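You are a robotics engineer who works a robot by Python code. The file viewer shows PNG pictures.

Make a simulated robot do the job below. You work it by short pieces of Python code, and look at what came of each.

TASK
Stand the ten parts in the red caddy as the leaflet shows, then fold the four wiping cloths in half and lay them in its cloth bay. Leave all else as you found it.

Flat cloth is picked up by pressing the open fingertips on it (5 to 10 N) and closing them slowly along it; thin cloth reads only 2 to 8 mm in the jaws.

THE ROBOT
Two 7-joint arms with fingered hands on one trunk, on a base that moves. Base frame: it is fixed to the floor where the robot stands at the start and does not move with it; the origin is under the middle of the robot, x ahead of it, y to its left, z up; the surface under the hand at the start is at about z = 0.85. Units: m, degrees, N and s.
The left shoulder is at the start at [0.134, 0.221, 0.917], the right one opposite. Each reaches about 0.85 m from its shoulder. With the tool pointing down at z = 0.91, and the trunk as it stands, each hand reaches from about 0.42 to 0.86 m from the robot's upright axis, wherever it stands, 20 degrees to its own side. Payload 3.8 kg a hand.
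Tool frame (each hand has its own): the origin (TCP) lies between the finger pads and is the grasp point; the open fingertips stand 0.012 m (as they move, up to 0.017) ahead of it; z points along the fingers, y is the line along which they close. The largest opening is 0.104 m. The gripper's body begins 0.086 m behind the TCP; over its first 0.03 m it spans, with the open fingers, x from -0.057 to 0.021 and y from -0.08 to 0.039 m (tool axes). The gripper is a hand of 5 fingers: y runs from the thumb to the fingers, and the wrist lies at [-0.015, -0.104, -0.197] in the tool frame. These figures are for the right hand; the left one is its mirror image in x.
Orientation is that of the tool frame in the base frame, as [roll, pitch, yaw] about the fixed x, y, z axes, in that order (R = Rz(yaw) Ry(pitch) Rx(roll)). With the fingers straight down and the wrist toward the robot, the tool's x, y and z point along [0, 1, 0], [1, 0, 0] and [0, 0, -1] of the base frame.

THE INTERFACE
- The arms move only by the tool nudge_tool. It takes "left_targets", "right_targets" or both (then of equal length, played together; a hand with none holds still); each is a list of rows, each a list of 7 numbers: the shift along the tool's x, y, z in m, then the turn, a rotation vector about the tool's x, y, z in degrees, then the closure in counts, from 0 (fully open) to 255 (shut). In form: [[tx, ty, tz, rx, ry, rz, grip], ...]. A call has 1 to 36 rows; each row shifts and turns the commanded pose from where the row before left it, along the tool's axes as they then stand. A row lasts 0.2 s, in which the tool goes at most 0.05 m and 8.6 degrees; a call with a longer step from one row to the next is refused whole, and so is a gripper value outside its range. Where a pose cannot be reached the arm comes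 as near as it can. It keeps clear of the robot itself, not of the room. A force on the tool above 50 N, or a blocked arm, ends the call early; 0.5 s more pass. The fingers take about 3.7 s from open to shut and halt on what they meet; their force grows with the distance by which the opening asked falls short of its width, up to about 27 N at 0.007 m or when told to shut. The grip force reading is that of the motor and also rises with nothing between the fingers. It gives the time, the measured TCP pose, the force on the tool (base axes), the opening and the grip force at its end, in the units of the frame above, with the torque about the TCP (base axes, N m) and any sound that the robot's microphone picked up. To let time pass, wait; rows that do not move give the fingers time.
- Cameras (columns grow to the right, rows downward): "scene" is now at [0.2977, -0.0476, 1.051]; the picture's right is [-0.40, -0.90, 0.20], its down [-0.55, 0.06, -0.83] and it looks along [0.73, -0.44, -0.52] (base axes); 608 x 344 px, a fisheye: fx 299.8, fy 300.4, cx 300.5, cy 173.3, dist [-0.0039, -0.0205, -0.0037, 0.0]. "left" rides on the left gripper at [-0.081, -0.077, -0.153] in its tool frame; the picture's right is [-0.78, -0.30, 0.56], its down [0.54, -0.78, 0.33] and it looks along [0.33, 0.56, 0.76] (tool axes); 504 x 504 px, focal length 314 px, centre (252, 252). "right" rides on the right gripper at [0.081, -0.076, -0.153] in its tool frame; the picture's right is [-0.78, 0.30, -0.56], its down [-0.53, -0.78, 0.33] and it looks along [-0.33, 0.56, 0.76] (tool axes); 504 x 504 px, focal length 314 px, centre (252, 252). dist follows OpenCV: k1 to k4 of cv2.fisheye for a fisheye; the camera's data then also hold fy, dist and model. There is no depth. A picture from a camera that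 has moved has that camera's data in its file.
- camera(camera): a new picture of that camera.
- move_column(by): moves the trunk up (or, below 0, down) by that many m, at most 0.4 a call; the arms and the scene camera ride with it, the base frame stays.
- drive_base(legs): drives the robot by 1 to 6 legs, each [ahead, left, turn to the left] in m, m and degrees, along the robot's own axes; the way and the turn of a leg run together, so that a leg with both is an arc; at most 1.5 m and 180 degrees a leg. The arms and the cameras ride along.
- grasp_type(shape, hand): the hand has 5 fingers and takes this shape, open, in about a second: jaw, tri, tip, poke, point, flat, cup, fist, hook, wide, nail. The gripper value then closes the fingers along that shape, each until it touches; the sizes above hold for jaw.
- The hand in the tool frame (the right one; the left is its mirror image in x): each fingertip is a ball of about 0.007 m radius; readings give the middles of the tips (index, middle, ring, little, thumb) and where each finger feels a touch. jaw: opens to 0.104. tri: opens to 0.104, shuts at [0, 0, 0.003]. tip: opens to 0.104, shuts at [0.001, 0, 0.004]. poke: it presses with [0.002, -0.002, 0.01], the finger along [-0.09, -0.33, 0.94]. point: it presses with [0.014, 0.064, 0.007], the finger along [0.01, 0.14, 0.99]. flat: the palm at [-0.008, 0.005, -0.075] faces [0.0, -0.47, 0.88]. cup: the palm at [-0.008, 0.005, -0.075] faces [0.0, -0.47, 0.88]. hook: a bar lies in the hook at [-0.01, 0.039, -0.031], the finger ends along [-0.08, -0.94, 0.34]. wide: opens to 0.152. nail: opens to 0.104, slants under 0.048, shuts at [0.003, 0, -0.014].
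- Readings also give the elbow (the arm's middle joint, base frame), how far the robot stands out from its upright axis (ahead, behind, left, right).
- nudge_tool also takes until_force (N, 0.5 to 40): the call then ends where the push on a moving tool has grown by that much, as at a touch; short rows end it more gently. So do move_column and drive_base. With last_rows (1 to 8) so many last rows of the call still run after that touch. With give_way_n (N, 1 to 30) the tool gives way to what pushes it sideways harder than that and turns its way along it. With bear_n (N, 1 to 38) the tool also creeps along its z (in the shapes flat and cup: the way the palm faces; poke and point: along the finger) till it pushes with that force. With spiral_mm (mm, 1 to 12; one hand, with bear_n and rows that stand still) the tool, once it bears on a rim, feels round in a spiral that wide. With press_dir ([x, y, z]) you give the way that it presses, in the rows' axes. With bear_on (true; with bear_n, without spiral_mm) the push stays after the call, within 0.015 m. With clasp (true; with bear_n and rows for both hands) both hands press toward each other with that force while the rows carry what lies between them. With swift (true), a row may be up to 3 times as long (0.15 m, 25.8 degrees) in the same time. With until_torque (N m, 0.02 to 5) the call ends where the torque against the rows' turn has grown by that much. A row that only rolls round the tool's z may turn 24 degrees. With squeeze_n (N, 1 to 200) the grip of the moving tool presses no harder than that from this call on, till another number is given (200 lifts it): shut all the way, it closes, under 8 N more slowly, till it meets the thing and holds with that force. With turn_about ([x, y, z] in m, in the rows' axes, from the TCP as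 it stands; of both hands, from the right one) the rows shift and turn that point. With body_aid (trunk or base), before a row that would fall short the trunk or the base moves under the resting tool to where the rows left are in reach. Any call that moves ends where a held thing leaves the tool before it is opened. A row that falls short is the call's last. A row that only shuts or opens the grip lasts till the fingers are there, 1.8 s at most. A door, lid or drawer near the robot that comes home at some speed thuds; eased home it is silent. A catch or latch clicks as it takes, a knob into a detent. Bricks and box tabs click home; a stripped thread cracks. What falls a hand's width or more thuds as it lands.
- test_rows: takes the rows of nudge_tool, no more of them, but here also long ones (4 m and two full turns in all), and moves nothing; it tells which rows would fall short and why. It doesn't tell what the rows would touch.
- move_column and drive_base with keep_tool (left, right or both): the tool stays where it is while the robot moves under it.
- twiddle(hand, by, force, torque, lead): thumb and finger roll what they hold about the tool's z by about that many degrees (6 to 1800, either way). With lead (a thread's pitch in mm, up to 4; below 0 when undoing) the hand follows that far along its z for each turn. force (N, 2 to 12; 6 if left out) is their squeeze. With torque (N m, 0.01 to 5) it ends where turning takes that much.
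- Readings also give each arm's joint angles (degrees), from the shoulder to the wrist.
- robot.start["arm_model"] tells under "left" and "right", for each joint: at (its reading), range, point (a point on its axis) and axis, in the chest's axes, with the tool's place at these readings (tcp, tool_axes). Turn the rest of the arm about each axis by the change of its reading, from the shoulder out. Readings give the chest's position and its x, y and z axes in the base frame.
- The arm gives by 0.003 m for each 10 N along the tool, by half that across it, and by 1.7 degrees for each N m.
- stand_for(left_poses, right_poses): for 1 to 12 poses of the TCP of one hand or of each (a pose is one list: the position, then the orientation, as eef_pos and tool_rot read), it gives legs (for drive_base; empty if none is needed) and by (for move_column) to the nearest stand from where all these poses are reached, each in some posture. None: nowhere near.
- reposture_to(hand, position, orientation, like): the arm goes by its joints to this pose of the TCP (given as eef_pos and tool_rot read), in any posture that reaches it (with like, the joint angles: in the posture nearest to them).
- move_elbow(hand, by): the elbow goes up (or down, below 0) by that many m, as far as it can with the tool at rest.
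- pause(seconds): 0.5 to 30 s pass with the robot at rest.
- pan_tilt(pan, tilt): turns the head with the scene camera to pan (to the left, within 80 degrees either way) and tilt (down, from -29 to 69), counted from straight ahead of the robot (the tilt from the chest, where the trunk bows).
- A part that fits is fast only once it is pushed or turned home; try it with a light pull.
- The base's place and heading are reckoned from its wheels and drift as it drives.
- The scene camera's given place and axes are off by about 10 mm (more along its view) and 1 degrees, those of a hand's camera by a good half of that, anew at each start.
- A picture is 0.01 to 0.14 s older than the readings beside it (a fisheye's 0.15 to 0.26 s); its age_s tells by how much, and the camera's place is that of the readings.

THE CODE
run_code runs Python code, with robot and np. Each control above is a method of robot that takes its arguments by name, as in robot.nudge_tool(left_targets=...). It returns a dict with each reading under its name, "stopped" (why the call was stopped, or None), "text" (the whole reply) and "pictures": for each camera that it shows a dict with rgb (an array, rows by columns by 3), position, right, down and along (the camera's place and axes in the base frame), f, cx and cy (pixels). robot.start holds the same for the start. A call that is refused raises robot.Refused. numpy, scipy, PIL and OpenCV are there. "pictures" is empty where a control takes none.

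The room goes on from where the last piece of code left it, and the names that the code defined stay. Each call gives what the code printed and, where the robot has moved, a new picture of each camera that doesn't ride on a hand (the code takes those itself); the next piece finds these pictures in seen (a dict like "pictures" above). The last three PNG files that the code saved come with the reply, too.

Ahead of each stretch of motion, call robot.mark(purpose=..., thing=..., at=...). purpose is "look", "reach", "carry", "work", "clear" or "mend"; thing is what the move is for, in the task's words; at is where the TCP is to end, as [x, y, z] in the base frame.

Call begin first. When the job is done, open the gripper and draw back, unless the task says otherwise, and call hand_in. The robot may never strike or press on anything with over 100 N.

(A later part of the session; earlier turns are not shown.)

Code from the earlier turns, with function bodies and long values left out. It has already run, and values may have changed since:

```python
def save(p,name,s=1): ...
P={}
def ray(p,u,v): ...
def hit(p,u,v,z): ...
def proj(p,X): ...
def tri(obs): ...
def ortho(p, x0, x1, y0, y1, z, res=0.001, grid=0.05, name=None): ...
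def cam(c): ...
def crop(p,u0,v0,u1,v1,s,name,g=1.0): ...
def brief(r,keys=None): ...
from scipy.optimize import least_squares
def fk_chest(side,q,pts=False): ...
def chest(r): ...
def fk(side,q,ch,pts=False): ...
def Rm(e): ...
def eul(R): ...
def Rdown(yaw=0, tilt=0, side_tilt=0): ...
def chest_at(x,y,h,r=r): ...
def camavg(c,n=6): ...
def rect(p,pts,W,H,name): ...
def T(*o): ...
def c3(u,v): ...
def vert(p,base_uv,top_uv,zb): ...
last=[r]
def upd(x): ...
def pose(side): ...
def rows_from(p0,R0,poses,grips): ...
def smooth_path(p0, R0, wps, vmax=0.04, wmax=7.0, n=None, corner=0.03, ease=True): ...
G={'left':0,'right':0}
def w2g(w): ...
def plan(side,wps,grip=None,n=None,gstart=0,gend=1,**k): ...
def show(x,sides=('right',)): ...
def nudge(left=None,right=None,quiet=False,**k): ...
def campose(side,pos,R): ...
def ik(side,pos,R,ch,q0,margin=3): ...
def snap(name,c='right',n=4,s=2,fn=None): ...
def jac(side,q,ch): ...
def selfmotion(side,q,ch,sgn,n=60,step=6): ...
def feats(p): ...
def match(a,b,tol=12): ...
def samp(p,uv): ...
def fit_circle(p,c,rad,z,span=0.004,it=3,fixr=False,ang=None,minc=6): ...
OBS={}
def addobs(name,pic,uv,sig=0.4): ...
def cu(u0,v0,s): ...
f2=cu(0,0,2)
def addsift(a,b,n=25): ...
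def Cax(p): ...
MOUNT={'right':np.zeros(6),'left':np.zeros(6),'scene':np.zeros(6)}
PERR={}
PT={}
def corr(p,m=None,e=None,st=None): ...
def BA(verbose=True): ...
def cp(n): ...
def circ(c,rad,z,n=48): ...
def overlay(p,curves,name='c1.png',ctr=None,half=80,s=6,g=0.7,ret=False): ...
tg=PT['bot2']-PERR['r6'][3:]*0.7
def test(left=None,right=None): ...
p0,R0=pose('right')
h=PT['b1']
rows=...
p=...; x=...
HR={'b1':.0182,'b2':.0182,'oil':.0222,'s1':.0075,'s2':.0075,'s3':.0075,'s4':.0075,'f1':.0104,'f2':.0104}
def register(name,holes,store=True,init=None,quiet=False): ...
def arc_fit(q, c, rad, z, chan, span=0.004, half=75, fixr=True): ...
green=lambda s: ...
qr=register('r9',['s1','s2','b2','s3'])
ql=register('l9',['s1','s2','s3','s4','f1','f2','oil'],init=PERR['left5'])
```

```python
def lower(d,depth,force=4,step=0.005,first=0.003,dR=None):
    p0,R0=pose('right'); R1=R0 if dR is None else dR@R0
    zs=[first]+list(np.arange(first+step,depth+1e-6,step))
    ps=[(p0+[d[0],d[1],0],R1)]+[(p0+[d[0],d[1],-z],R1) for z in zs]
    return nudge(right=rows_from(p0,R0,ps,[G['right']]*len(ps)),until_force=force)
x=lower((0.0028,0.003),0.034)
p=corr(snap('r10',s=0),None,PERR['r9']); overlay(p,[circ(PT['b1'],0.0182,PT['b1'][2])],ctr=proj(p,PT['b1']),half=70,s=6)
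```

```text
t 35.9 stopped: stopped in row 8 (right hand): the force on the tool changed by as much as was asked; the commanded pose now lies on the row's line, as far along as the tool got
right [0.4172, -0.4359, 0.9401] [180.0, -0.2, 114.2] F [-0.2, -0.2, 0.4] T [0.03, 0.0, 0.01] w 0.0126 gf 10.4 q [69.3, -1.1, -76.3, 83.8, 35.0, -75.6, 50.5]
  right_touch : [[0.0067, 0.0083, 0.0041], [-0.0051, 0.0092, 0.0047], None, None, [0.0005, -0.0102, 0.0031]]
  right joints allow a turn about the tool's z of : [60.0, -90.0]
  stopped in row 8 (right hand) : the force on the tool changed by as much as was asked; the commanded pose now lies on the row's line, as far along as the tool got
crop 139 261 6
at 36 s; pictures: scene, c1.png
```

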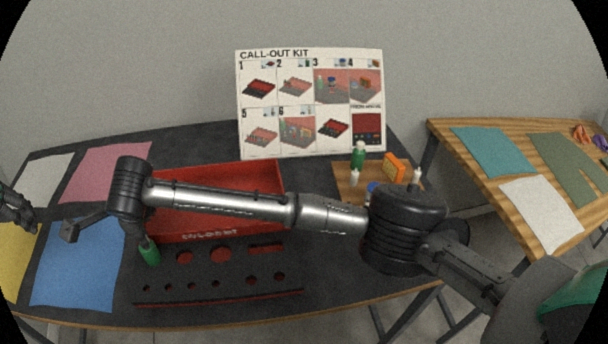

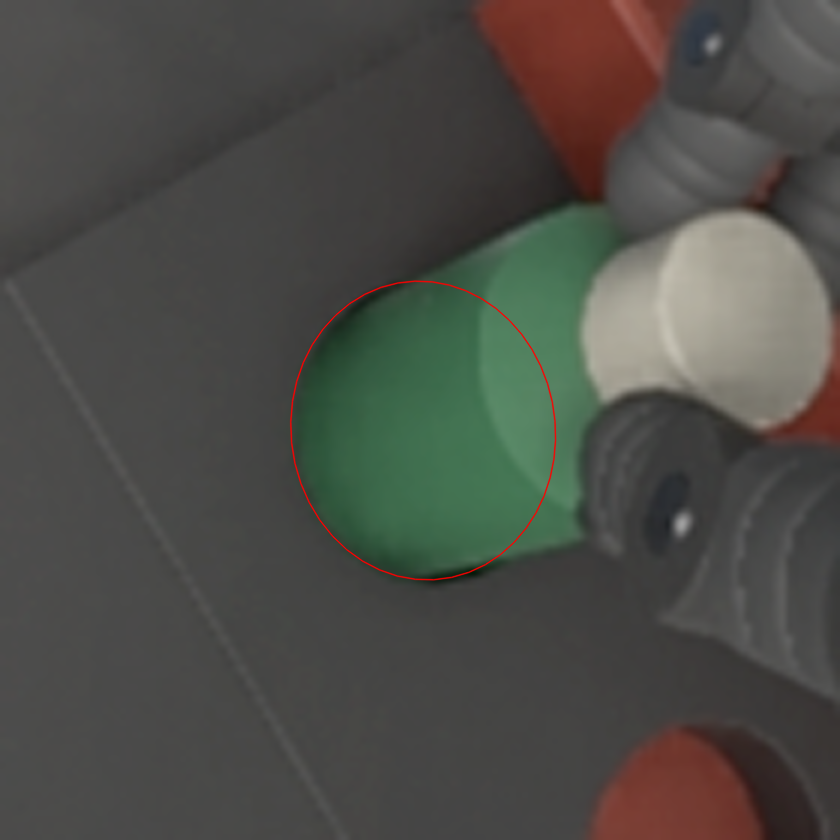

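```python
def release(thing,w=0.042,at=None):
    p0,R0=pose('right'); robot.mark(purpose='clear',thing=thing,at=(p0+[0,0,0.03]).tolist())
    return nudge(right=[[0,0,0,0,0,0,w2g(w)]],quiet=True)
def reach(thing,tg,R,w,zc=1.0,zup=0.035,hover=0.045,pre=None):
    p0,R0=pose('right'); tg=np.array(tg,float); d=(tg-p0)*[1,1,0]; d/=np.linalg.norm(d)
    wps=[(p0+[0,0,zup],R0),(np.r_[(p0+d*0.05)[:2],max(zc,p0[2]+zup)],R0)]+(pre or [])+[(np.r_[(tg-d*0.04)[:2],max(zc,tg[2]+hover)],R),(tg+[0,0,hover],R),(tg,R)]
    rows=plan('right',wps,grip=w2g(w),corner=0.02,gstart=0.2,gend=0.6); print('rows',len(rows))
    if not test(right=rows): return None
    robot.mark(purpose='reach',thing=thing,at=tg.tolist())
    return nudge(right=rows)
x=release('green bottle (first)'); print(x['right_gripper_width'],x['right_fingertips'])
tg=PT['bot1']+[-0.002,0,0]; tg[2]=0.9365
x=reach('green bottle (second)',tg,Rdown(-6),0.042)
p=corr(snap('r11',s=0)); overlay(p,[circ(p['tcp'],0.0105,0.9395),circ(p['tcp'],0.0164,0.857)],half=110,s=4)
```

```text
0.0417 [[0.0094, 0.0284, 0.0039], [-0.0075, 0.0277, 0.0038], [-0.0247, -0.006, -0.0559], [-0.0367, -0.0079, -0.0625], [0.0, -0.0302, 0.0029]]
rows 22
TEST: every row is in reach
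t 42.3 stopped: None
right [0.5668, -0.9587, 0.9363] [180.0, 0.1, 84.0] F [-0.1, -0.3, 0.1] T [0.04, -0.01, 0.01] w 0.0417 gf 0.0 q [65.8, 42.0, -54.3, 67.6, 52.4, -60.5, 20.5]
  right joints allow a turn about the tool's z of : [80.0, -50.0]
crop 149 203 4
at 42 s; pictures: scene, c1.png
```

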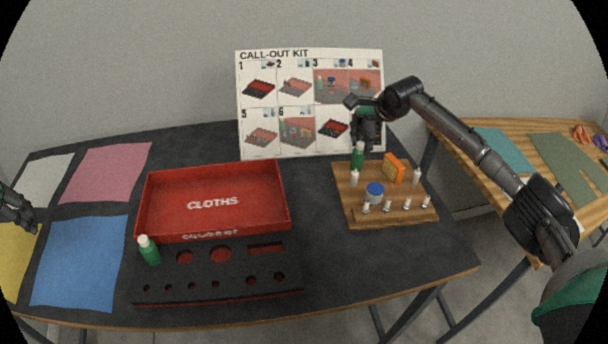

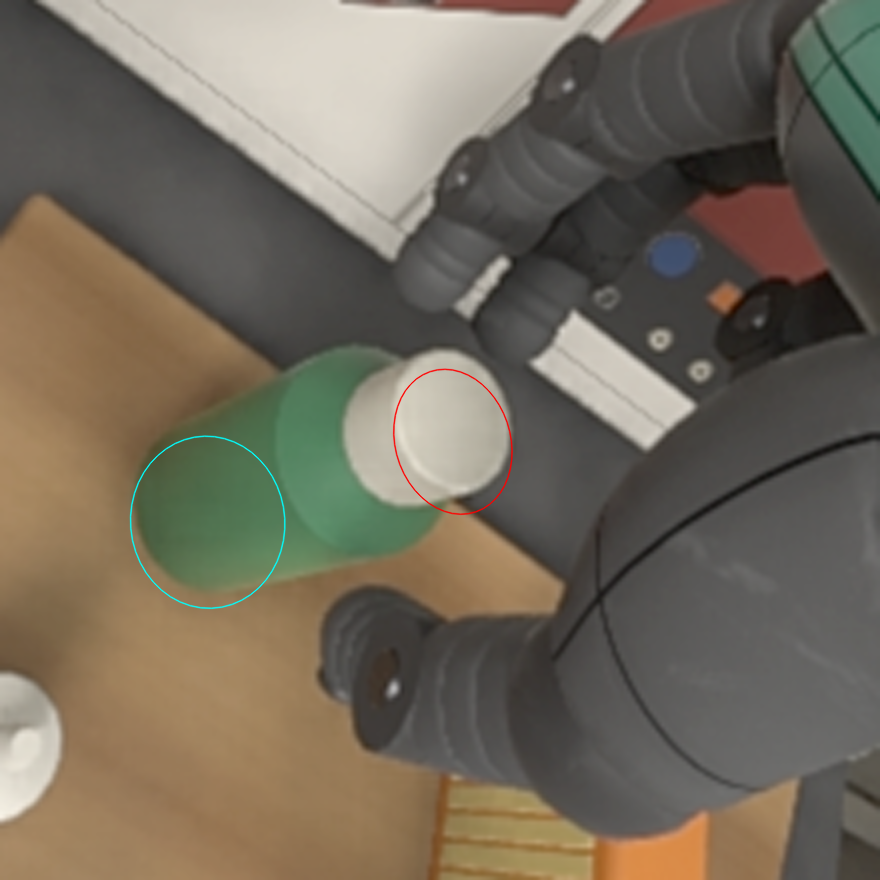

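```python
def centre_close(c,force=10,want=(0.0003,-0.001),w=None):
    p0,R0=pose('right'); d=R0.T@(np.r_[c[:2],p0[2]]-p0); d[:2]-=want; print('shift',d)
    x=nudge(right=[[d[0],d[1],0,0,0,0,G['right']+8],[0,0,0,0,0,0,255],[0,0,0,0,0,0,255]],squeeze_n=force); return x
def carry(thing,h,R,zt,zc=1.02,zend=None,lift=None):
    p0,R0=pose('right'); h=np.array(h,float); d=(h-p0)*[1,1,0]; d/=np.linalg.norm(d)
    rows=plan('right',[(np.r_[p0[:2],lift or zc],R0),(np.r_[(p0+d*0.03)[:2],zc],R0),(np.r_[(h-d*0.03)[:2],zc],R),(np.r_[h[:2],zt+0.027],R),(np.r_[h[:2],zt],R)],corner=0.02); print('rows',len(rows))
    if not test(right=rows): return None
    robot.mark(purpose='carry',thing=thing,at=[h[0],h[1],zt-0.022])
    return nudge(right=rows)
c=hit(p,*overlay.cu(453,422),0.9395); print(c)
x=centre_close(c)
if x['right_gripper_width']>0.008 and sum(t is not None for t in x['right_touch'])==3:
    x=carry('green bottle (second)',PT['b2']+[0.002,0.003,0],Rdown(20),0.962,zc=1.015)
    snap('r12',s=0); snap('l12','left',s=0)
    qr=register('r12',['s2','s3','oil','s4','s1'],init=PERR['r9']); ql=register('l12',['s1','s2','s3','s4','f1','f2'],init=PERR['l9'])
    for z in (0.880,0.884,0.888):
        a=arc_fit(qr,PT['b2'],0.0164,z,green,span=0.006); b=arc_fit(ql,PT['b2'],0.0168,z,green,span=0.006); print(z,a,b)
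    print(PT['b2'])
    overlay(qr,[circ(PT['b2'],0.0182,PT['b2'][2])],ctr=proj(qr,PT['b2']),half=70,s=6)
```

```text
[ 0.5693 -0.9579  0.9395]
shift [ 0.0008  0.0034 -0.    ]
t 44.8 stopped: None
right [0.57, -0.958, 0.9365] [180.0, 0.1, 84.0] F [-0.2, -0.2, 0.1] T [0.03, -0.03, 0.01] w 0.0126 gf 10.1 q [66.2, 41.4, -54.4, 66.6, 52.4, -60.4, 20.1]
  left_mean force : [-0.17, 0.28, -0.14]
  right_mean force : [-0.21, -0.15, 0.17]
  right_touch : [[0.0066, 0.0079, 0.0044], [-0.0068, 0.0067, 0.004], None, None, [0.0006, -0.0116, 0.0035]]
  right joints allow a turn about the tool's z of : [80.0, -50.0]
rows 21
TEST: every row is in reach
t 49.4 stopped: None
right [0.4098, -0.5021, 0.9623] [179.8, 0.1, 110.0] F [-0.2, -0.3, -0.5] T [0.04, -0.03, 0.01] w 0.0123 gf 9.8 q [68.9, 10.0, -73.2, 97.5, 35.8, -81.8, 53.2]
  right_touch : [[0.0062, 0.0086, 0.0033], [-0.0052, 0.0077, 0.0042], None, None, [0.0007, -0.0105, 0.0029]]
  right joints allow a turn about the tool's z of : [90.0, -120.0]
r12 err deg [ 0.14  0.21 -0.29] mm [-2.  -2.4 -1.3] n 5 res 0.42
l12 err deg [-0.03  0.   -0.14] mm [-0.1 -0.3  0.7] n 6 res 0.06
0.88 (array([ 0.4077, -0.5077]), 0.0164, np.float64(0.08), 31) (array([ 0.4081, -0.5098]), 0.0168, np.float64(0.23), 31)
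0.884 (array([ 0.4064, -0.5069]), 0.0164, np.float64(0.1), 31) (array([ 0.4065, -0.5058]), 0.0168, np.float64(0.26), 31)
0.888 (array([ 0.405, -0.506]), 0.0164, np.float64(0.13), 31) (array([ 0.4048, -0.5018]), 0.0168, np.float64(0.31), 31)
[ 0.4073 -0.505   0.874 ]
crop 126 265 6
at 49 s; pictures: scene, c1.png
```

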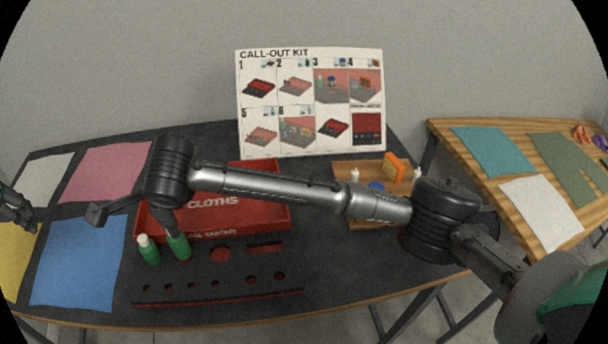

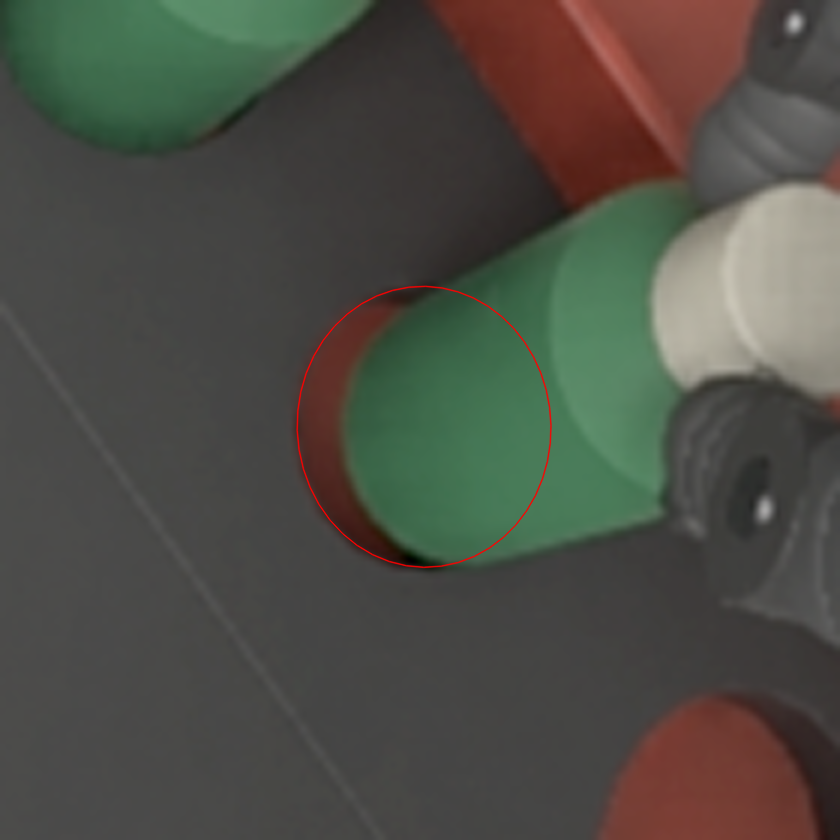

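```python
x=lower((0.0005,0.002),0.034)
def toolhit(name,uv,xt):
    p=corr(P[name]); o=p['R'].T@(p['position']-p['tcp']); d=p['R'].T@ray(p,*uv); return o+d*(xt-o[0])/d[0]
c7=cu(148,203,4)
for n,pts in [('r9',[f2(517,538),f2(570,481),f2(505,695),f2(700,420)]),('r7',[c7(469,181),c7(574,88),c7(398,686)]),('r6',[f2(537,483),f2(589,440),f2(490,770)]),('right4',[f2(553,457),f2(594,443),f2(474,816)])]:
    print(n,P[n]['tips'][[0,4]].tolist(),[toolhit(n,uv,xt).round(3).tolist() for uv,xt in zip(pts,[0.016,0.017,0.010,0.02])])
crop(P['l12'],170,0,330,170,6,'c1.png',0.7)
ch=chest(last[0]); q=last[0]['right_joint angles']
for yaw in (-20,-35,-50,-65,-80,-96): print(yaw,ik('right',np.array([0.398,-0.578,0.893]),Rdown(yaw),ch,q),)
print([PT[k] for k in('cFL','cFR','cBR','cBL')])
```

```text
t 51.5 stopped: stopped in row 8 (right hand): the force on the tool changed by as much as was asked; the commanded pose now lies on the row's line, as far along as the tool got
right [0.4114, -0.4992, 0.9402] [179.9, 0.1, 110.0] F [-0.3, -0.5, 0.3] T [0.02, -0.03, 0.0] w 0.012 gf 10.0 q [67.5, 9.8, -75.2, 95.9, 34.1, -79.1, 53.8]
  right_touch : [[0.0066, 0.0075, 0.0037], [-0.0051, 0.0075, 0.0047], None, None, [0.0012, -0.011, 0.0029]]
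  right joints allow a turn about the tool's z of : [90.0, -120.0]
  stopped in row 8 (right hand) : the force on the tool changed by as much as was asked; the commanded pose now lies on the row's line, as far along as the tool got
r9 [[0.0094, 0.0121, 0.0037], [0.0011, -0.0159, 0.0031]] [[0.016, 0.018, -0.013], [0.017, 0.028, -0.034], [0.01, -0.028, -0.022], [0.02, 0.019, -0.082]]
r7 [[0.0094, 0.0285, 0.0043], [-0.0002, -0.0287, 0.0026]] [[0.016, 0.034, -0.012], [0.017, 0.039, -0.035], [0.01, -0.041, -0.024]]
r6 [[0.0078, 0.0356, 0.0039], [0.0005, -0.0355, 0.0025]] [[0.016, 0.039, -0.012], [0.017, 0.042, -0.037], [0.01, -0.046, -0.025]]
right4 [[0.0062, 0.0593, 0.0034], [0.0001, -0.0587, 0.0021]] [[0.016, 0.047, -0.017], [0.017, 0.039, -0.04], [0.01, -0.055, -0.024]]
-20 (array([  59.3509,   12.1173,  -75.7106,   99.1417,   19.0209, -100.1403,   86.9028]), np.float64(2.0112943928065497e-08), np.float64(1.1591774597242225e-05))
-35 (array([  58.5951,    6.3858,  -74.3845,   93.1745,   16.9078, -108.9958,   97.3856]), np.float64(1.7905615390376238e-08), np.float64(1.0992214484936516e-05))
-50 (array([  69.6135,    3.0577,  -84.2821,   85.7796,   32.8206, -112.    ,  118.0894]), np.float64(5.900074621795344e-07), np.float64(0.0002219416427301557))
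-65 (array([  78.5047,   -1.662 ,  -92.6987,   77.236 ,   49.7031, -112.    ,  135.3367]), np.float64(3.338638042494348e-07), np.float64(0.0001320832870696348))
-80 (array([  83.142 ,   -6.6266,  -97.5765,   67.7773,   62.838 , -112.    ,  147.8489]), np.float64(2.40613976171064e-07), np.float64(0.0001109304095306703))
-96 (array([  85.8099,  -11.6033, -101.4004,   56.8704,   74.9946, -112.    ,  158.4919]), np.float64(2.0515179528669363e-07), np.float64(0.00014619689635860975))
[array([ 0.4592, -0.4004,  0.8963]), array([ 0.4163, -0.7285,  0.9002]), array([ 0.619 , -0.7545,  0.8991]), array([ 0.6565, -0.4288,  0.9059])]
at 52 s; pictures: scene, c1.png
```

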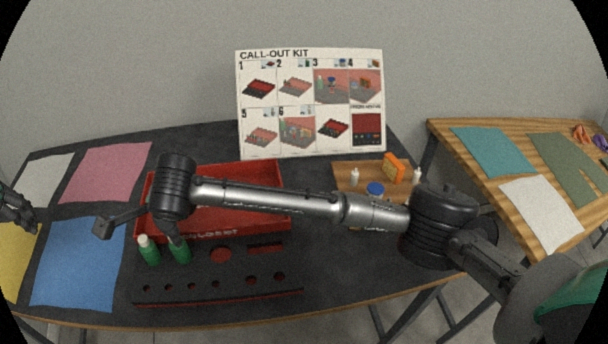

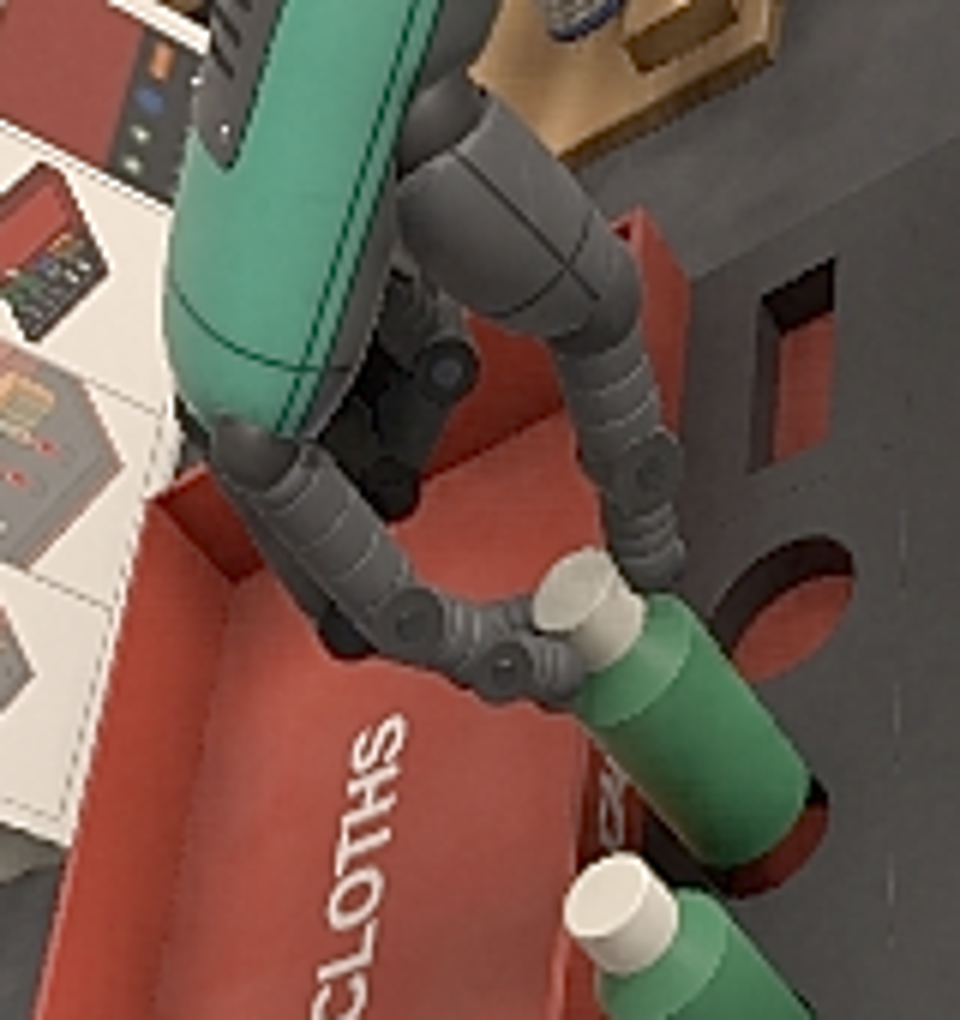

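```python
for n in ('r6','right4'):
    print(fit_circle(cp(n),PT['oilT'],0.020,PT['oilT'][2],minc=15))
x=release('green bottle (second)')
tg=PT['oilT']+[-0.001,0,0]; tg[2]=0.8905
x=reach('blue filter',tg,Rdown(45),0.056,zc=0.985,hover=0.055)
p=corr(snap('r13',s=2)); overlay(p,[circ(p['tcp'],0.020,0.896),circ(p['tcp'],0.020,0.857)],half=110,s=4)
```

```text
(array([ 0.4524, -0.9447]), np.float64(0.021627999010936972), np.float64(0.18696307456800634), 59)
(array([ 0.4522, -0.9446]), np.float64(0.021715131120525262), np.float64(0.14040875463990077), 60)
rows 19
TEST: every row is in reach
t 57.7 stopped: None
right [0.4499, -0.9444, 0.8888] [-180.0, -0.1, 134.7] F [0.0, -0.2, 0.1] T [0.02, 0.0, 0.0] w 0.0549 gf 0.1 q [53.8, 58.6, -53.2, 80.1, 94.7, -58.0, -42.9]
  right joints allow a turn about the tool's z of : [200.0, -70.0]
crop 148 203 4
at 58 s; pictures: scene, right.png, c1.png
```

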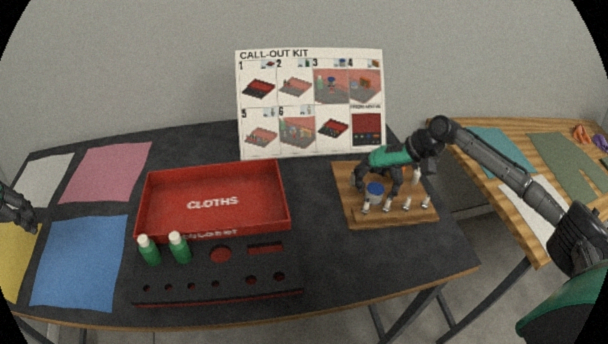

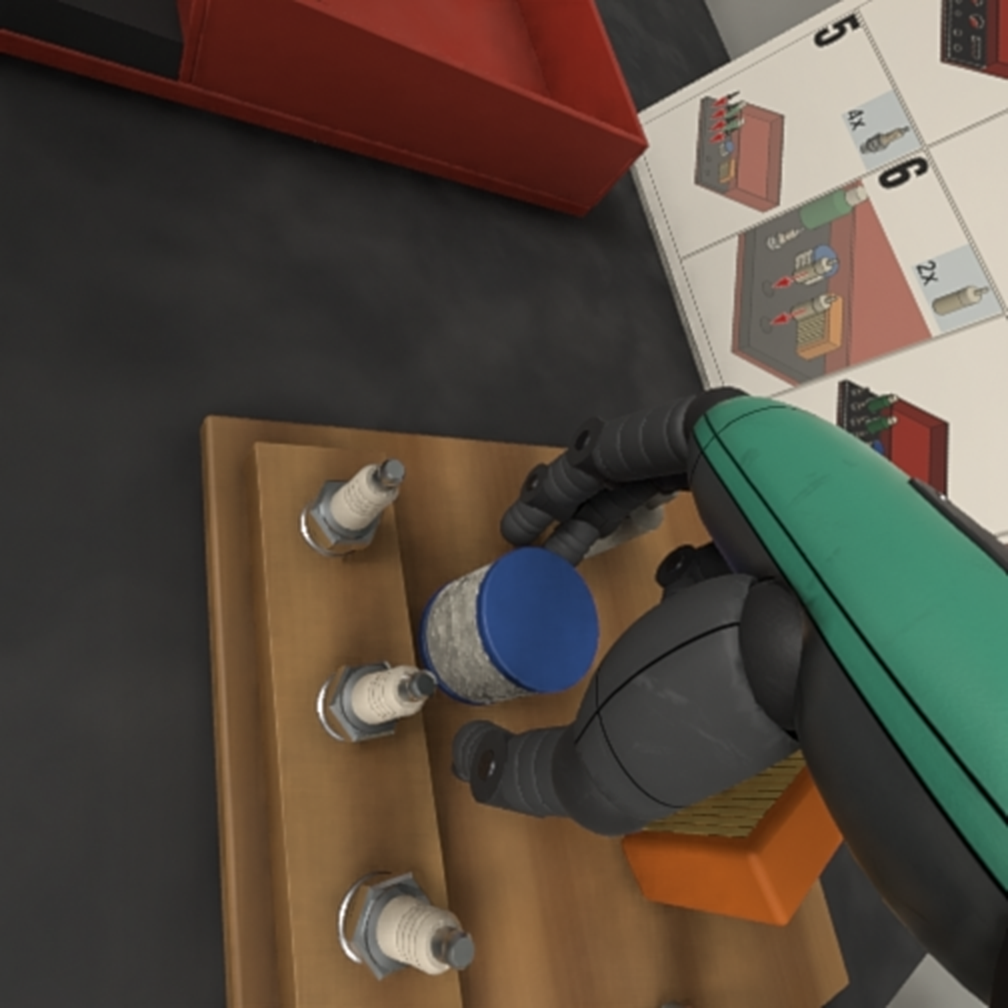

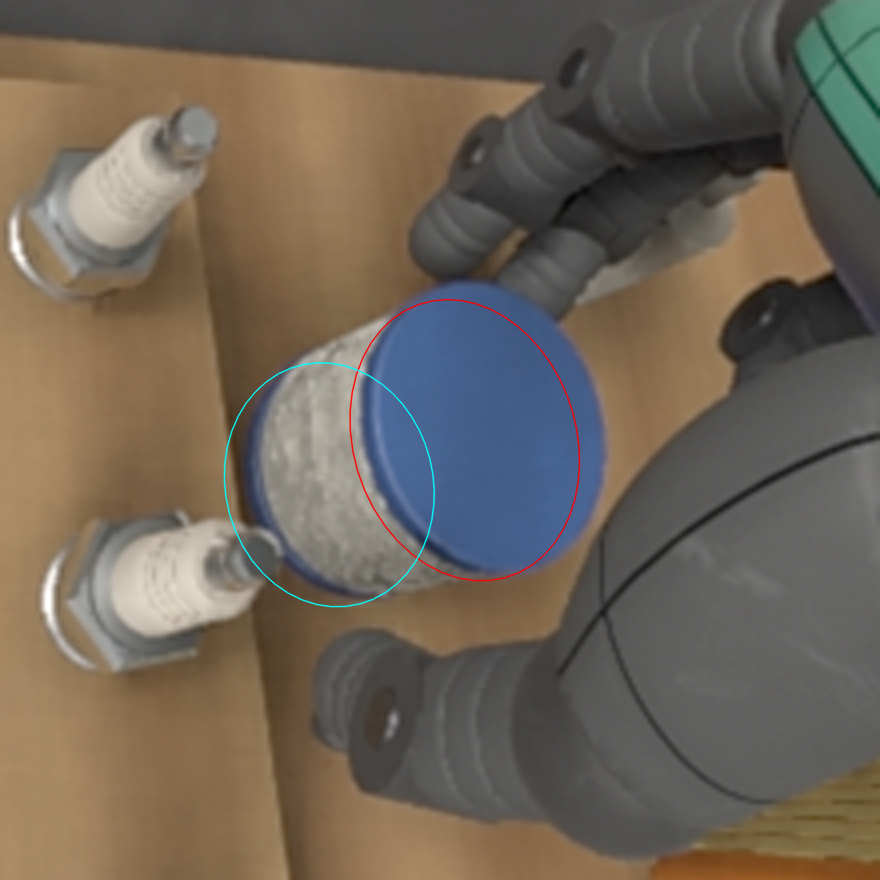

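```python
oc=overlay.cu
for n,uv in dict(p1=oc(196,129),p2=oc(254,552),p3=f2(458,950),oilT=oc(487,426),rFL=f2(256,443),aFLb=f2(624,838),aFL=f2(785,925) if False else f2(624,838),cBR=f2(647,146)).items():
    if n!='aFL': addobs(n,'r13',uv,0.5)
OBS['aFLb'].pop('r13')
c7=cu(148,203,4)
for n,uv in dict(bot2=c7(459,455),p4=c7(280,797),aFL=c7(330,157),aFR=c7(425,199),aFLb=c7(208,246)).items(): addobs(n,'r7',uv,0.5)
addsift('r5','r13'); addsift('left4','r13',15)
BA(False); BA(False)
print(MOUNT['right'],{k:PERR[k].round(4) for k in ['r6','r7','r13','r9','r12']})
for n in ['p1','p2','p3','p4','oilT','ff1','ff2','aFL','aFR','aBL','aBR','aFLb','rFL','rFR','wBL','b1','oil','f2']: print(n,PT[n],[round(float(np.linalg.norm(proj(cp(p_),PT[n])-OBS[n][p_][0])),1) for p_ in OBS[n]])
q=cp('r13'); o=fit_circle(q,PT['oilT'],0.0208,PT['oilT'][2],minc=15); print(o)
overlay(q,[circ(o[0],0.0205,PT['oilT'][2]),circ(o[0],0.0205,0.858)],half=70,s=6)
```

```text
rms 0.9511908601563215 it 11
rms 0.9502053204677144 it 11
[-0.0034 -0.0025  0.0139 -0.002  -0.0016 -0.0001] {'r6': array([-0.0001, -0.003 ,  0.002 ,  0.0015,  0.0002,  0.0012]), 'r7': array([-0.0006,  0.0006, -0.0013,  0.0016,  0.0006,  0.001 ]), 'r13': array([ 0.    ,  0.0005, -0.0013, -0.001 , -0.0003, -0.0003]), 'r9': array([-0.0005, -0.0001, -0.002 , -0.0002, -0.0009,  0.    ]), 'r12': array([ 0.0009,  0.0013, -0.002 , -0.0008, -0.0009, -0.0009])}
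p1 [ 0.4182 -0.8953  0.9044] [0.4, 0.1]
p2 [ 0.4007 -0.9465  0.9152] [0.7, 0.2, 0.4]
p3 [ 0.3894 -0.9952  0.9147] [0.1, 0.2, 0.1]
p4 [ 0.3783 -1.0441  0.9145] [0.3, 0.1, 0.2]
oilT [ 0.4523 -0.9437  0.8961] [0.7, 0.4, 0.3, 1.5]
ff1 [ 0.5167 -0.9213  0.9101] [0.1, 0.1, 0.2]
ff2 [ 0.4715 -1.0835  0.9091] [0.5, 0.1, 0.8]
aFL [ 0.479  -1.0248  0.9125] [1.3, 0.5, 0.6, 0.1]
aFR [ 0.4806 -1.0453  0.9127] [0.1, 0.3, 0.4, 0.2]
aBL [ 0.5465 -1.0218  0.9097] [0.3, 0.5]
aBR [ 0.5468 -1.0421  0.9107] [0.1, 0.2]
aFLb [ 0.4806 -1.0256  0.8585] [0.6, 0.1, 0.8, 0.1]
rFL [ 0.4001 -0.8681  0.8672] [0.3, 0.1]
rFR [ 0.3534 -1.0643  0.8711] [0.2, 0.3]
wBL [ 0.6151 -0.9034  0.8584] [0.2, 0.1, 0.1, 0.3, 0.3]
b1 [ 0.4167 -0.4378  0.8751] [0.1, 0.2, 0.0, 0.0, 0.0]
oil [ 0.3986 -0.5765  0.8751] [0.1, 0.1, 0.1, 0.3, 0.1, 0.3]
f2 [ 0.3176 -0.6726  0.8754] [0.1, 0.1, 0.1, 0.3, 0.1, 0.0]
(array([ 0.4526, -0.9433]), np.float64(0.02246285845200682), np.float64(0.5675236600390221), 58)
crop 189 242 6
at 58 s; pictures: c1.png
```

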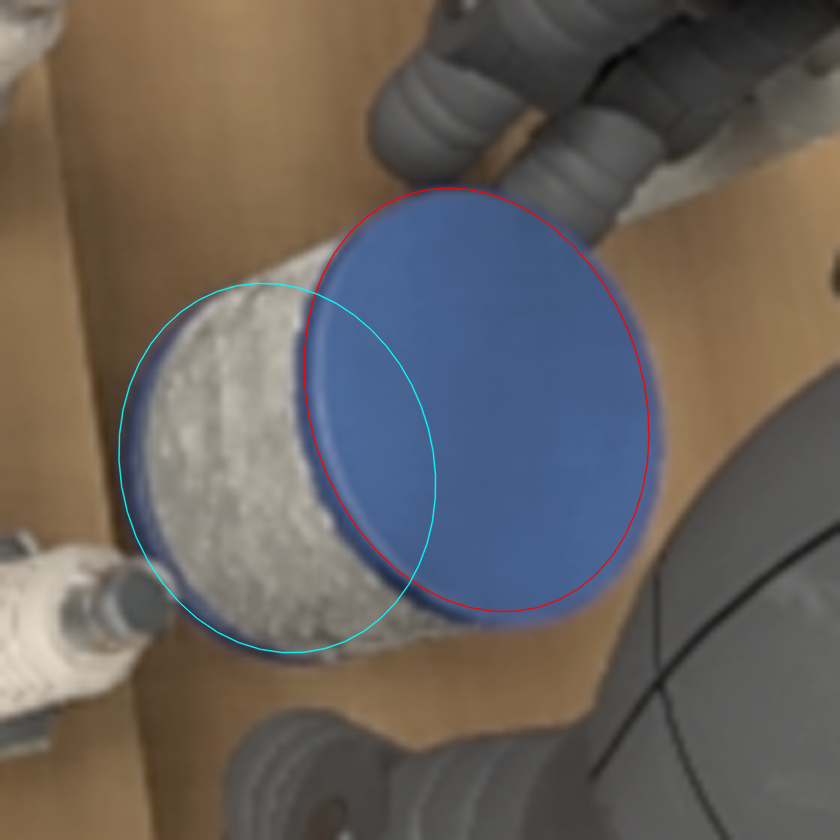

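```python
def centre_close(c,force=10,want=(0.0003,-0.001),dz=0,pre=8):
    p0,R0=pose('right'); d=R0.T@(np.r_[c[:2],p0[2]+dz]-p0); d[:2]-=want; print('shift',d)
    x=nudge(right=[[d[0],d[1],d[2],0,0,0,G['right']+pre],[0,0,0,0,0,0,255],[0,0,0,0,0,0,255]],squeeze_n=force); return x
x=centre_close(np.array([0.4538,-0.9438]),8,dz=0.002,pre=0)
snap('r14',s=0); zg=x['right_eef_pos'][2]-0.8585; print('tcp above bottom',zg)
if x['right_gripper_width']>0.03 and sum(t is not None for t in x['right_touch'])==3:
    x=carry('blue filter',PT['oil']+[0.0015,0.0015,0],Rdown(45),0.875+0.010+zg,zc=0.975)
    snap('r15',s=2); snap('l15','left',s=0)
    qr=register('r15',['s2','s3','s4','s1','f1'],init=PERR['r12']); ql=register('l15',['s1','s2','s3','s4','f1','f2'],init=PERR['l12'])
    overlay(qr,[circ(PT['oil'],0.0222,PT['oil'][2]),circ(qr['tcp'],0.021,qr['tcp'][2]-zg)],ctr=proj(qr,PT['oil']),half=70,s=6)
    overlay(ql,[circ(PT['oil'],0.0222,PT['oil'][2]),circ(qr['tcp'],0.021,qr['tcp'][2]-zg)],'c2.png',ctr=proj(ql,PT['oil']),half=50,s=8)
```

```text
shift [-0.0026  0.0042 -0.002 ]
t 59.8 stopped: None
right [0.4546, -0.9432, 0.8916] [-180.0, -0.1, 134.7] F [-0.2, -0.1, 0.0] T [0.04, -0.02, -0.01] w 0.0339 gf 7.1 q [54.6, 57.7, -53.2, 79.1, 94.3, -58.6, -42.8]
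  left_mean force : [-0.04, -0.02, -0.35]
  right_mean force : [-0.2, -0.14, 0.01]
  right_touch : [[0.0077, 0.018, 0.0044], [-0.0076, 0.0163, 0.0042], None, None, [0.0003, -0.0227, 0.0033]]
  right joints allow a turn about the tool's z of : [200.0, -60.0]
tcp above bottom 0.03309999999999991
rows 18
TEST: every row is in reach
t 63.9 stopped: None
right [0.3992, -0.5749, 0.9185] [179.8, -0.1, 135.1] F [-0.1, -0.2, -0.2] T [0.01, 0.0, 0.0] w 0.0333 gf 7.7 q [62.8, 27.7, -70.9, 103.8, 51.6, -63.8, 20.1]
  right_touch : [[0.0085, 0.018, 0.0041], [-0.007, 0.016, 0.0027], None, None, [-0.0005, -0.023, 0.0031]]
  right joints allow a turn about the tool's z of : [160.0, -150.0]
r15 err deg [-0.04  0.   -0.11] mm [-2.  -0.4 -1.3] n 5 res 0.16
l15 err deg [ 0.01 -0.   -0.09] mm [-0.  -0.1  0.3] n 6 res 0.06
crop 155 256 6
crop 249 51 8
at 64 s; pictures: scene, right.png, c1.png, c2.png
```

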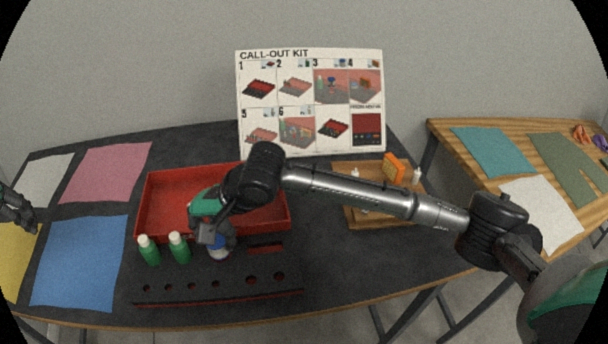

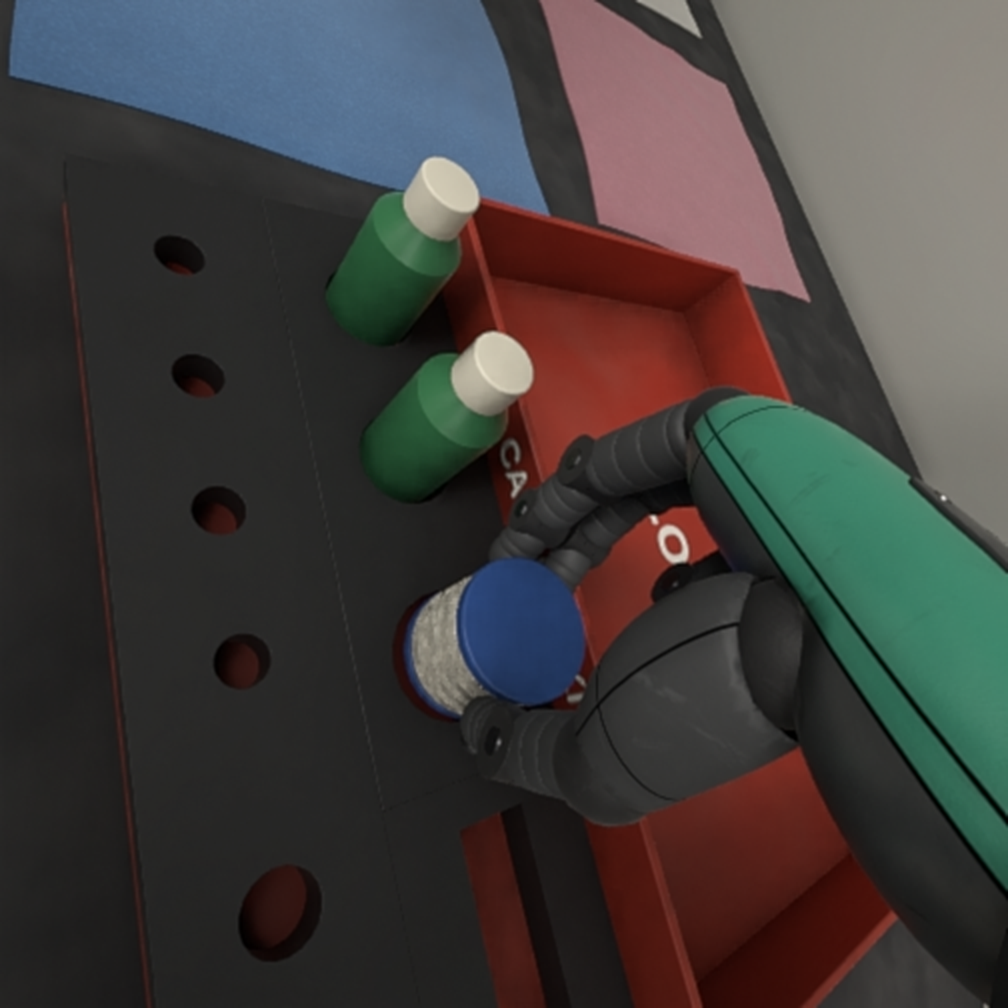

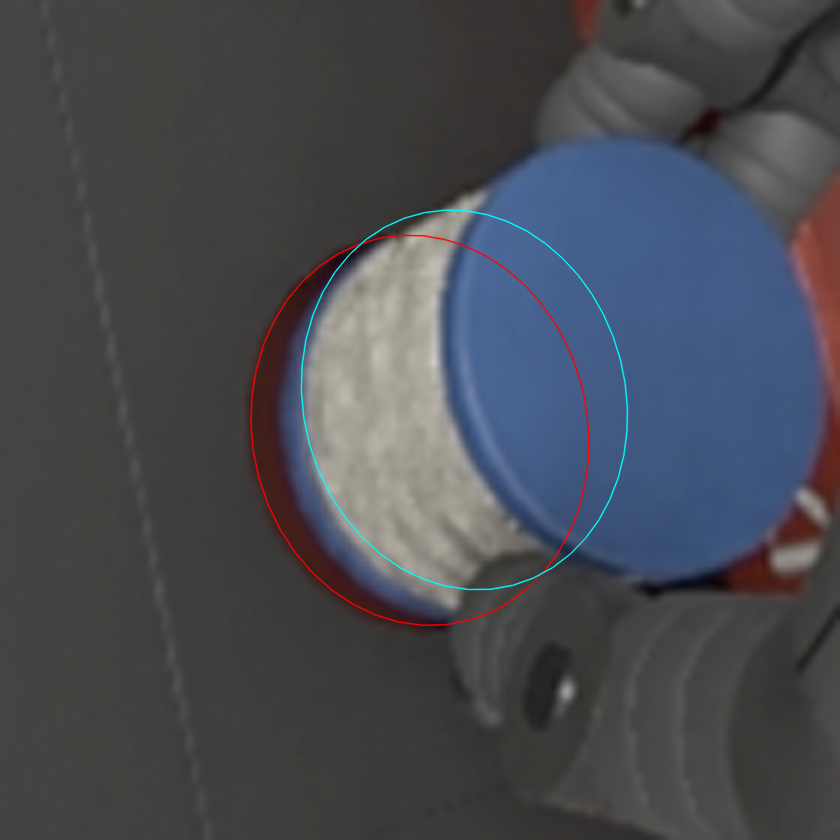

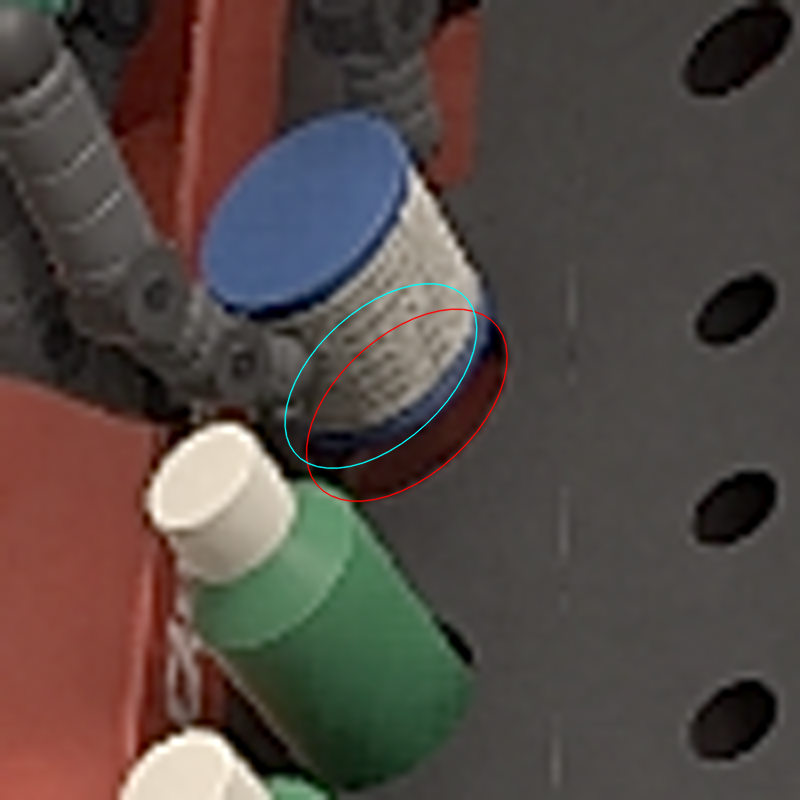

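```python
blue=lambda s:s[...,2]
for z in (0.880,0.884,0.888):
    a=arc_fit(qr,PT['oil']+[-0.003,-0.002,0],0.0205,z,lambda s:np.minimum(s[...,2],50),span=0.005,half=60); b=arc_fit(ql,PT['oil']+[-0.003,-0.002,0],0.0207,z,lambda s:np.minimum(s[...,2],35),span=0.005,half=65); print(z,a,b)
X,e=tri([(qr,*cu(155,256,6)(643,350)),(ql,*cu(249,51,8)(306,205))]); print('top',X,e,PT['oil'],qr['tcp'])
```

```text
0.88 (array([ 0.3979, -0.577 ]), 0.0205, np.float64(0.15), 31) (array([ 0.3959, -0.584 ]), 0.0207, np.float64(0.56), 25)
0.884 (array([ 0.396 , -0.5769]), 0.0205, np.float64(0.07), 31) (array([ 0.3932, -0.5791]), 0.0207, np.float64(0.62), 24)
0.888 (array([ 0.3942, -0.5768]), 0.0205, np.float64(0.06), 31) (array([ 0.3909, -0.5744]), 0.0207, np.float64(0.79), 23)
top [ 0.3936 -0.576   0.9251] [array([-0.2,  0.1]), array([-0.1, -0.1])] [ 0.3986 -0.5765  0.8751] [ 0.3992 -0.5749  0.9185]
at 64 s; pictures: none, as the robot has not moved
```

```python
x=lower((0.0039,0.0001),0.034)
p=corr(snap('r16',s=0),None,PERR['r15']); overlay(p,[circ(PT['oil'],0.0222,PT['oil'][2])],ctr=proj(p,PT['oil']),half=80,s=6)
q=corr(snap('l16','left',s=0),None,PERR['l15']); overlay(q,[circ(PT['oil'],0.0222,PT['oil'][2])],'c2.png',ctr=proj(q,PT['oil']),half=50,s=8)
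```

```text
t 65.7 stopped: stopped in row 7 (right hand): the force on the tool changed by as much as was asked; the commanded pose now lies on the row's line, as far along as the tool got
right [0.4029, -0.5747, 0.904] [179.7, -0.1, 135.1] F [-0.1, -0.1, -0.3] T [0.03, -0.01, 0.01] w 0.0342 gf 7.8 q [61.6, 27.3, -71.4, 102.0, 50.5, -62.0, 19.2]
  right_touch : [[0.0082, 0.0187, 0.0042], [-0.0073, 0.016, 0.0034], None, None, [-0.0004, -0.0228, 0.0034]]
  right joints allow a turn about the tool's z of : [90.0, -130.0]
  stopped in row 7 (right hand) : the force on the tool changed by as much as was asked; the commanded pose now lies on the row's line, as far along as the tool got
crop 152 244 6
crop 249 51 8
at 66 s; pictures: scene, c1.png, c2.png
```

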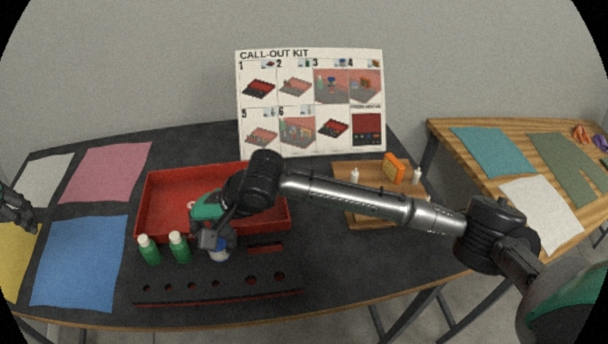

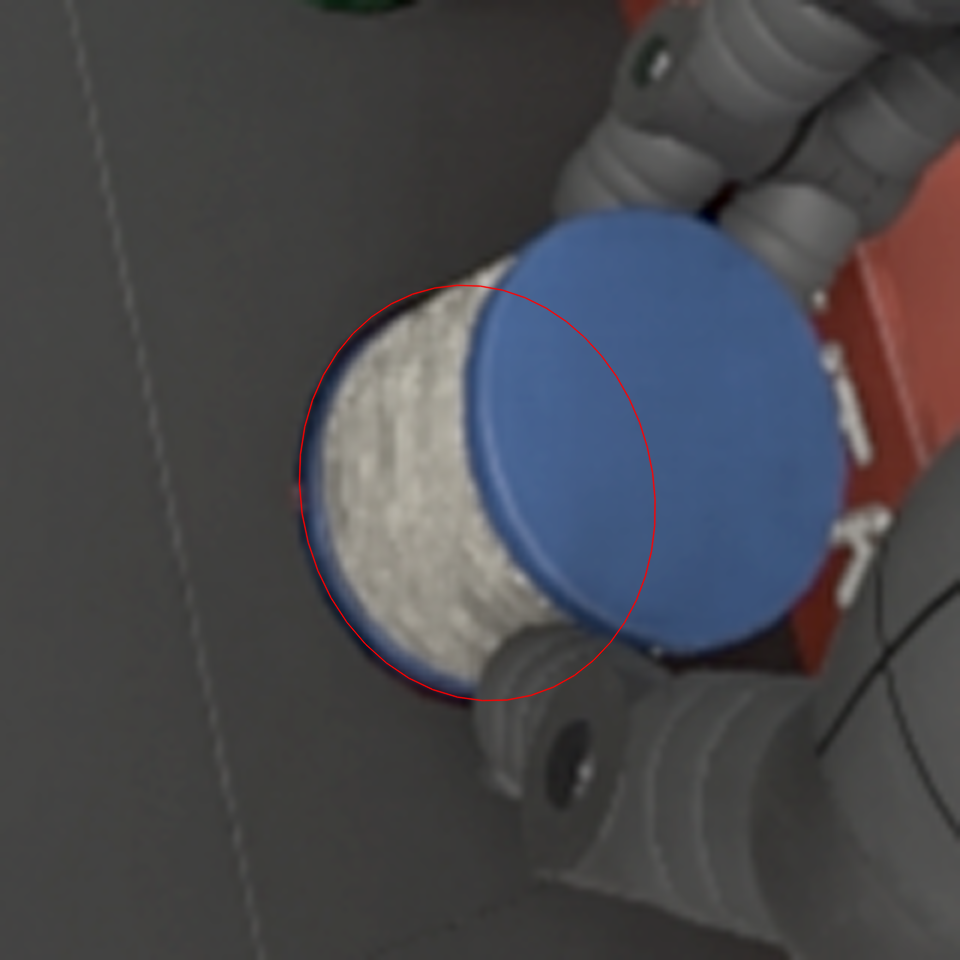

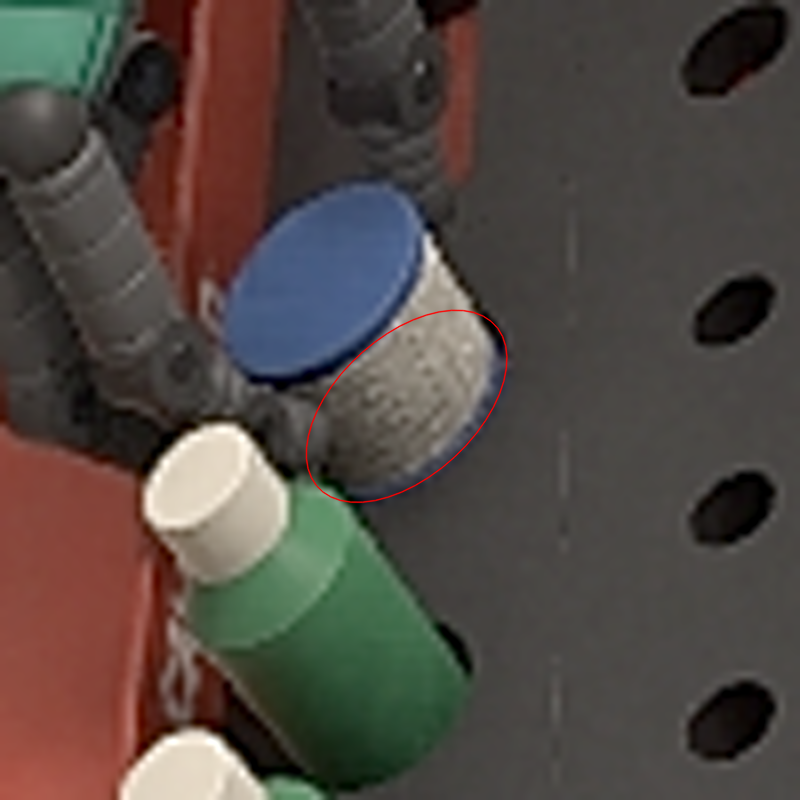

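```python
qr=register('r16',['s2','s3','s4','s1','f1'],init=PERR['r15']); ql=register('l16',['s1','s2','s3','s4','f1','f2'],init=PERR['l15'])
X,e=tri([(qr,*cu(152,244,6)(664,426)),(ql,*cu(249,51,8)(325,278))]); print('top',X,e,PT['oil'],qr['tcp'])
for z in (0.870,0.873,0.876):
    print(z,arc_fit(qr,PT['oil'],0.0205,z,lambda s:np.minimum(s[...,2],50),span=0.004,half=60))
cs=[circ(PT['oil'],0.0222,PT['oil'][2]),circ(X,0.0208,X[2]),circ(X,0.0208,X[2]-0.039)]
overlay(qr,cs,ctr=proj(qr,PT['oil'])+[12,0],half=56,s=9,g=0.55)
overlay(ql,cs,'c2.png',ctr=proj(ql,PT['oil']),half=32,s=14,g=0.55)
s=snap('s16','scene',s=0); crop(s,180,200,260,280,10,'c3.png',0.6)
```

```text
r16 err deg [-0.01 -0.   -0.09] mm [-2.  0. -1.] n 5 res 0.19
l16 err deg [ 0.01  0.01 -0.09] mm [-0.3 -0.1  0.1] n 6 res 0.06
top [ 0.3976 -0.5759  0.9098] [array([-0.4,  0.1]), array([-0.2, -0. ])] [ 0.3986 -0.5765  0.8751] [ 0.4029 -0.5747  0.904 ]
0.87 (array([ 0.4   , -0.5768]), 0.0205, np.float64(0.17), 31)
0.873 (array([ 0.3985, -0.5766]), 0.0205, np.float64(0.17), 31)
0.876 (array([ 0.3971, -0.5765]), 0.0205, np.float64(0.1), 31)
crop 188 269 9
crop 266 69 14
at 66 s; pictures: c1.png, c2.png, c3.png
```

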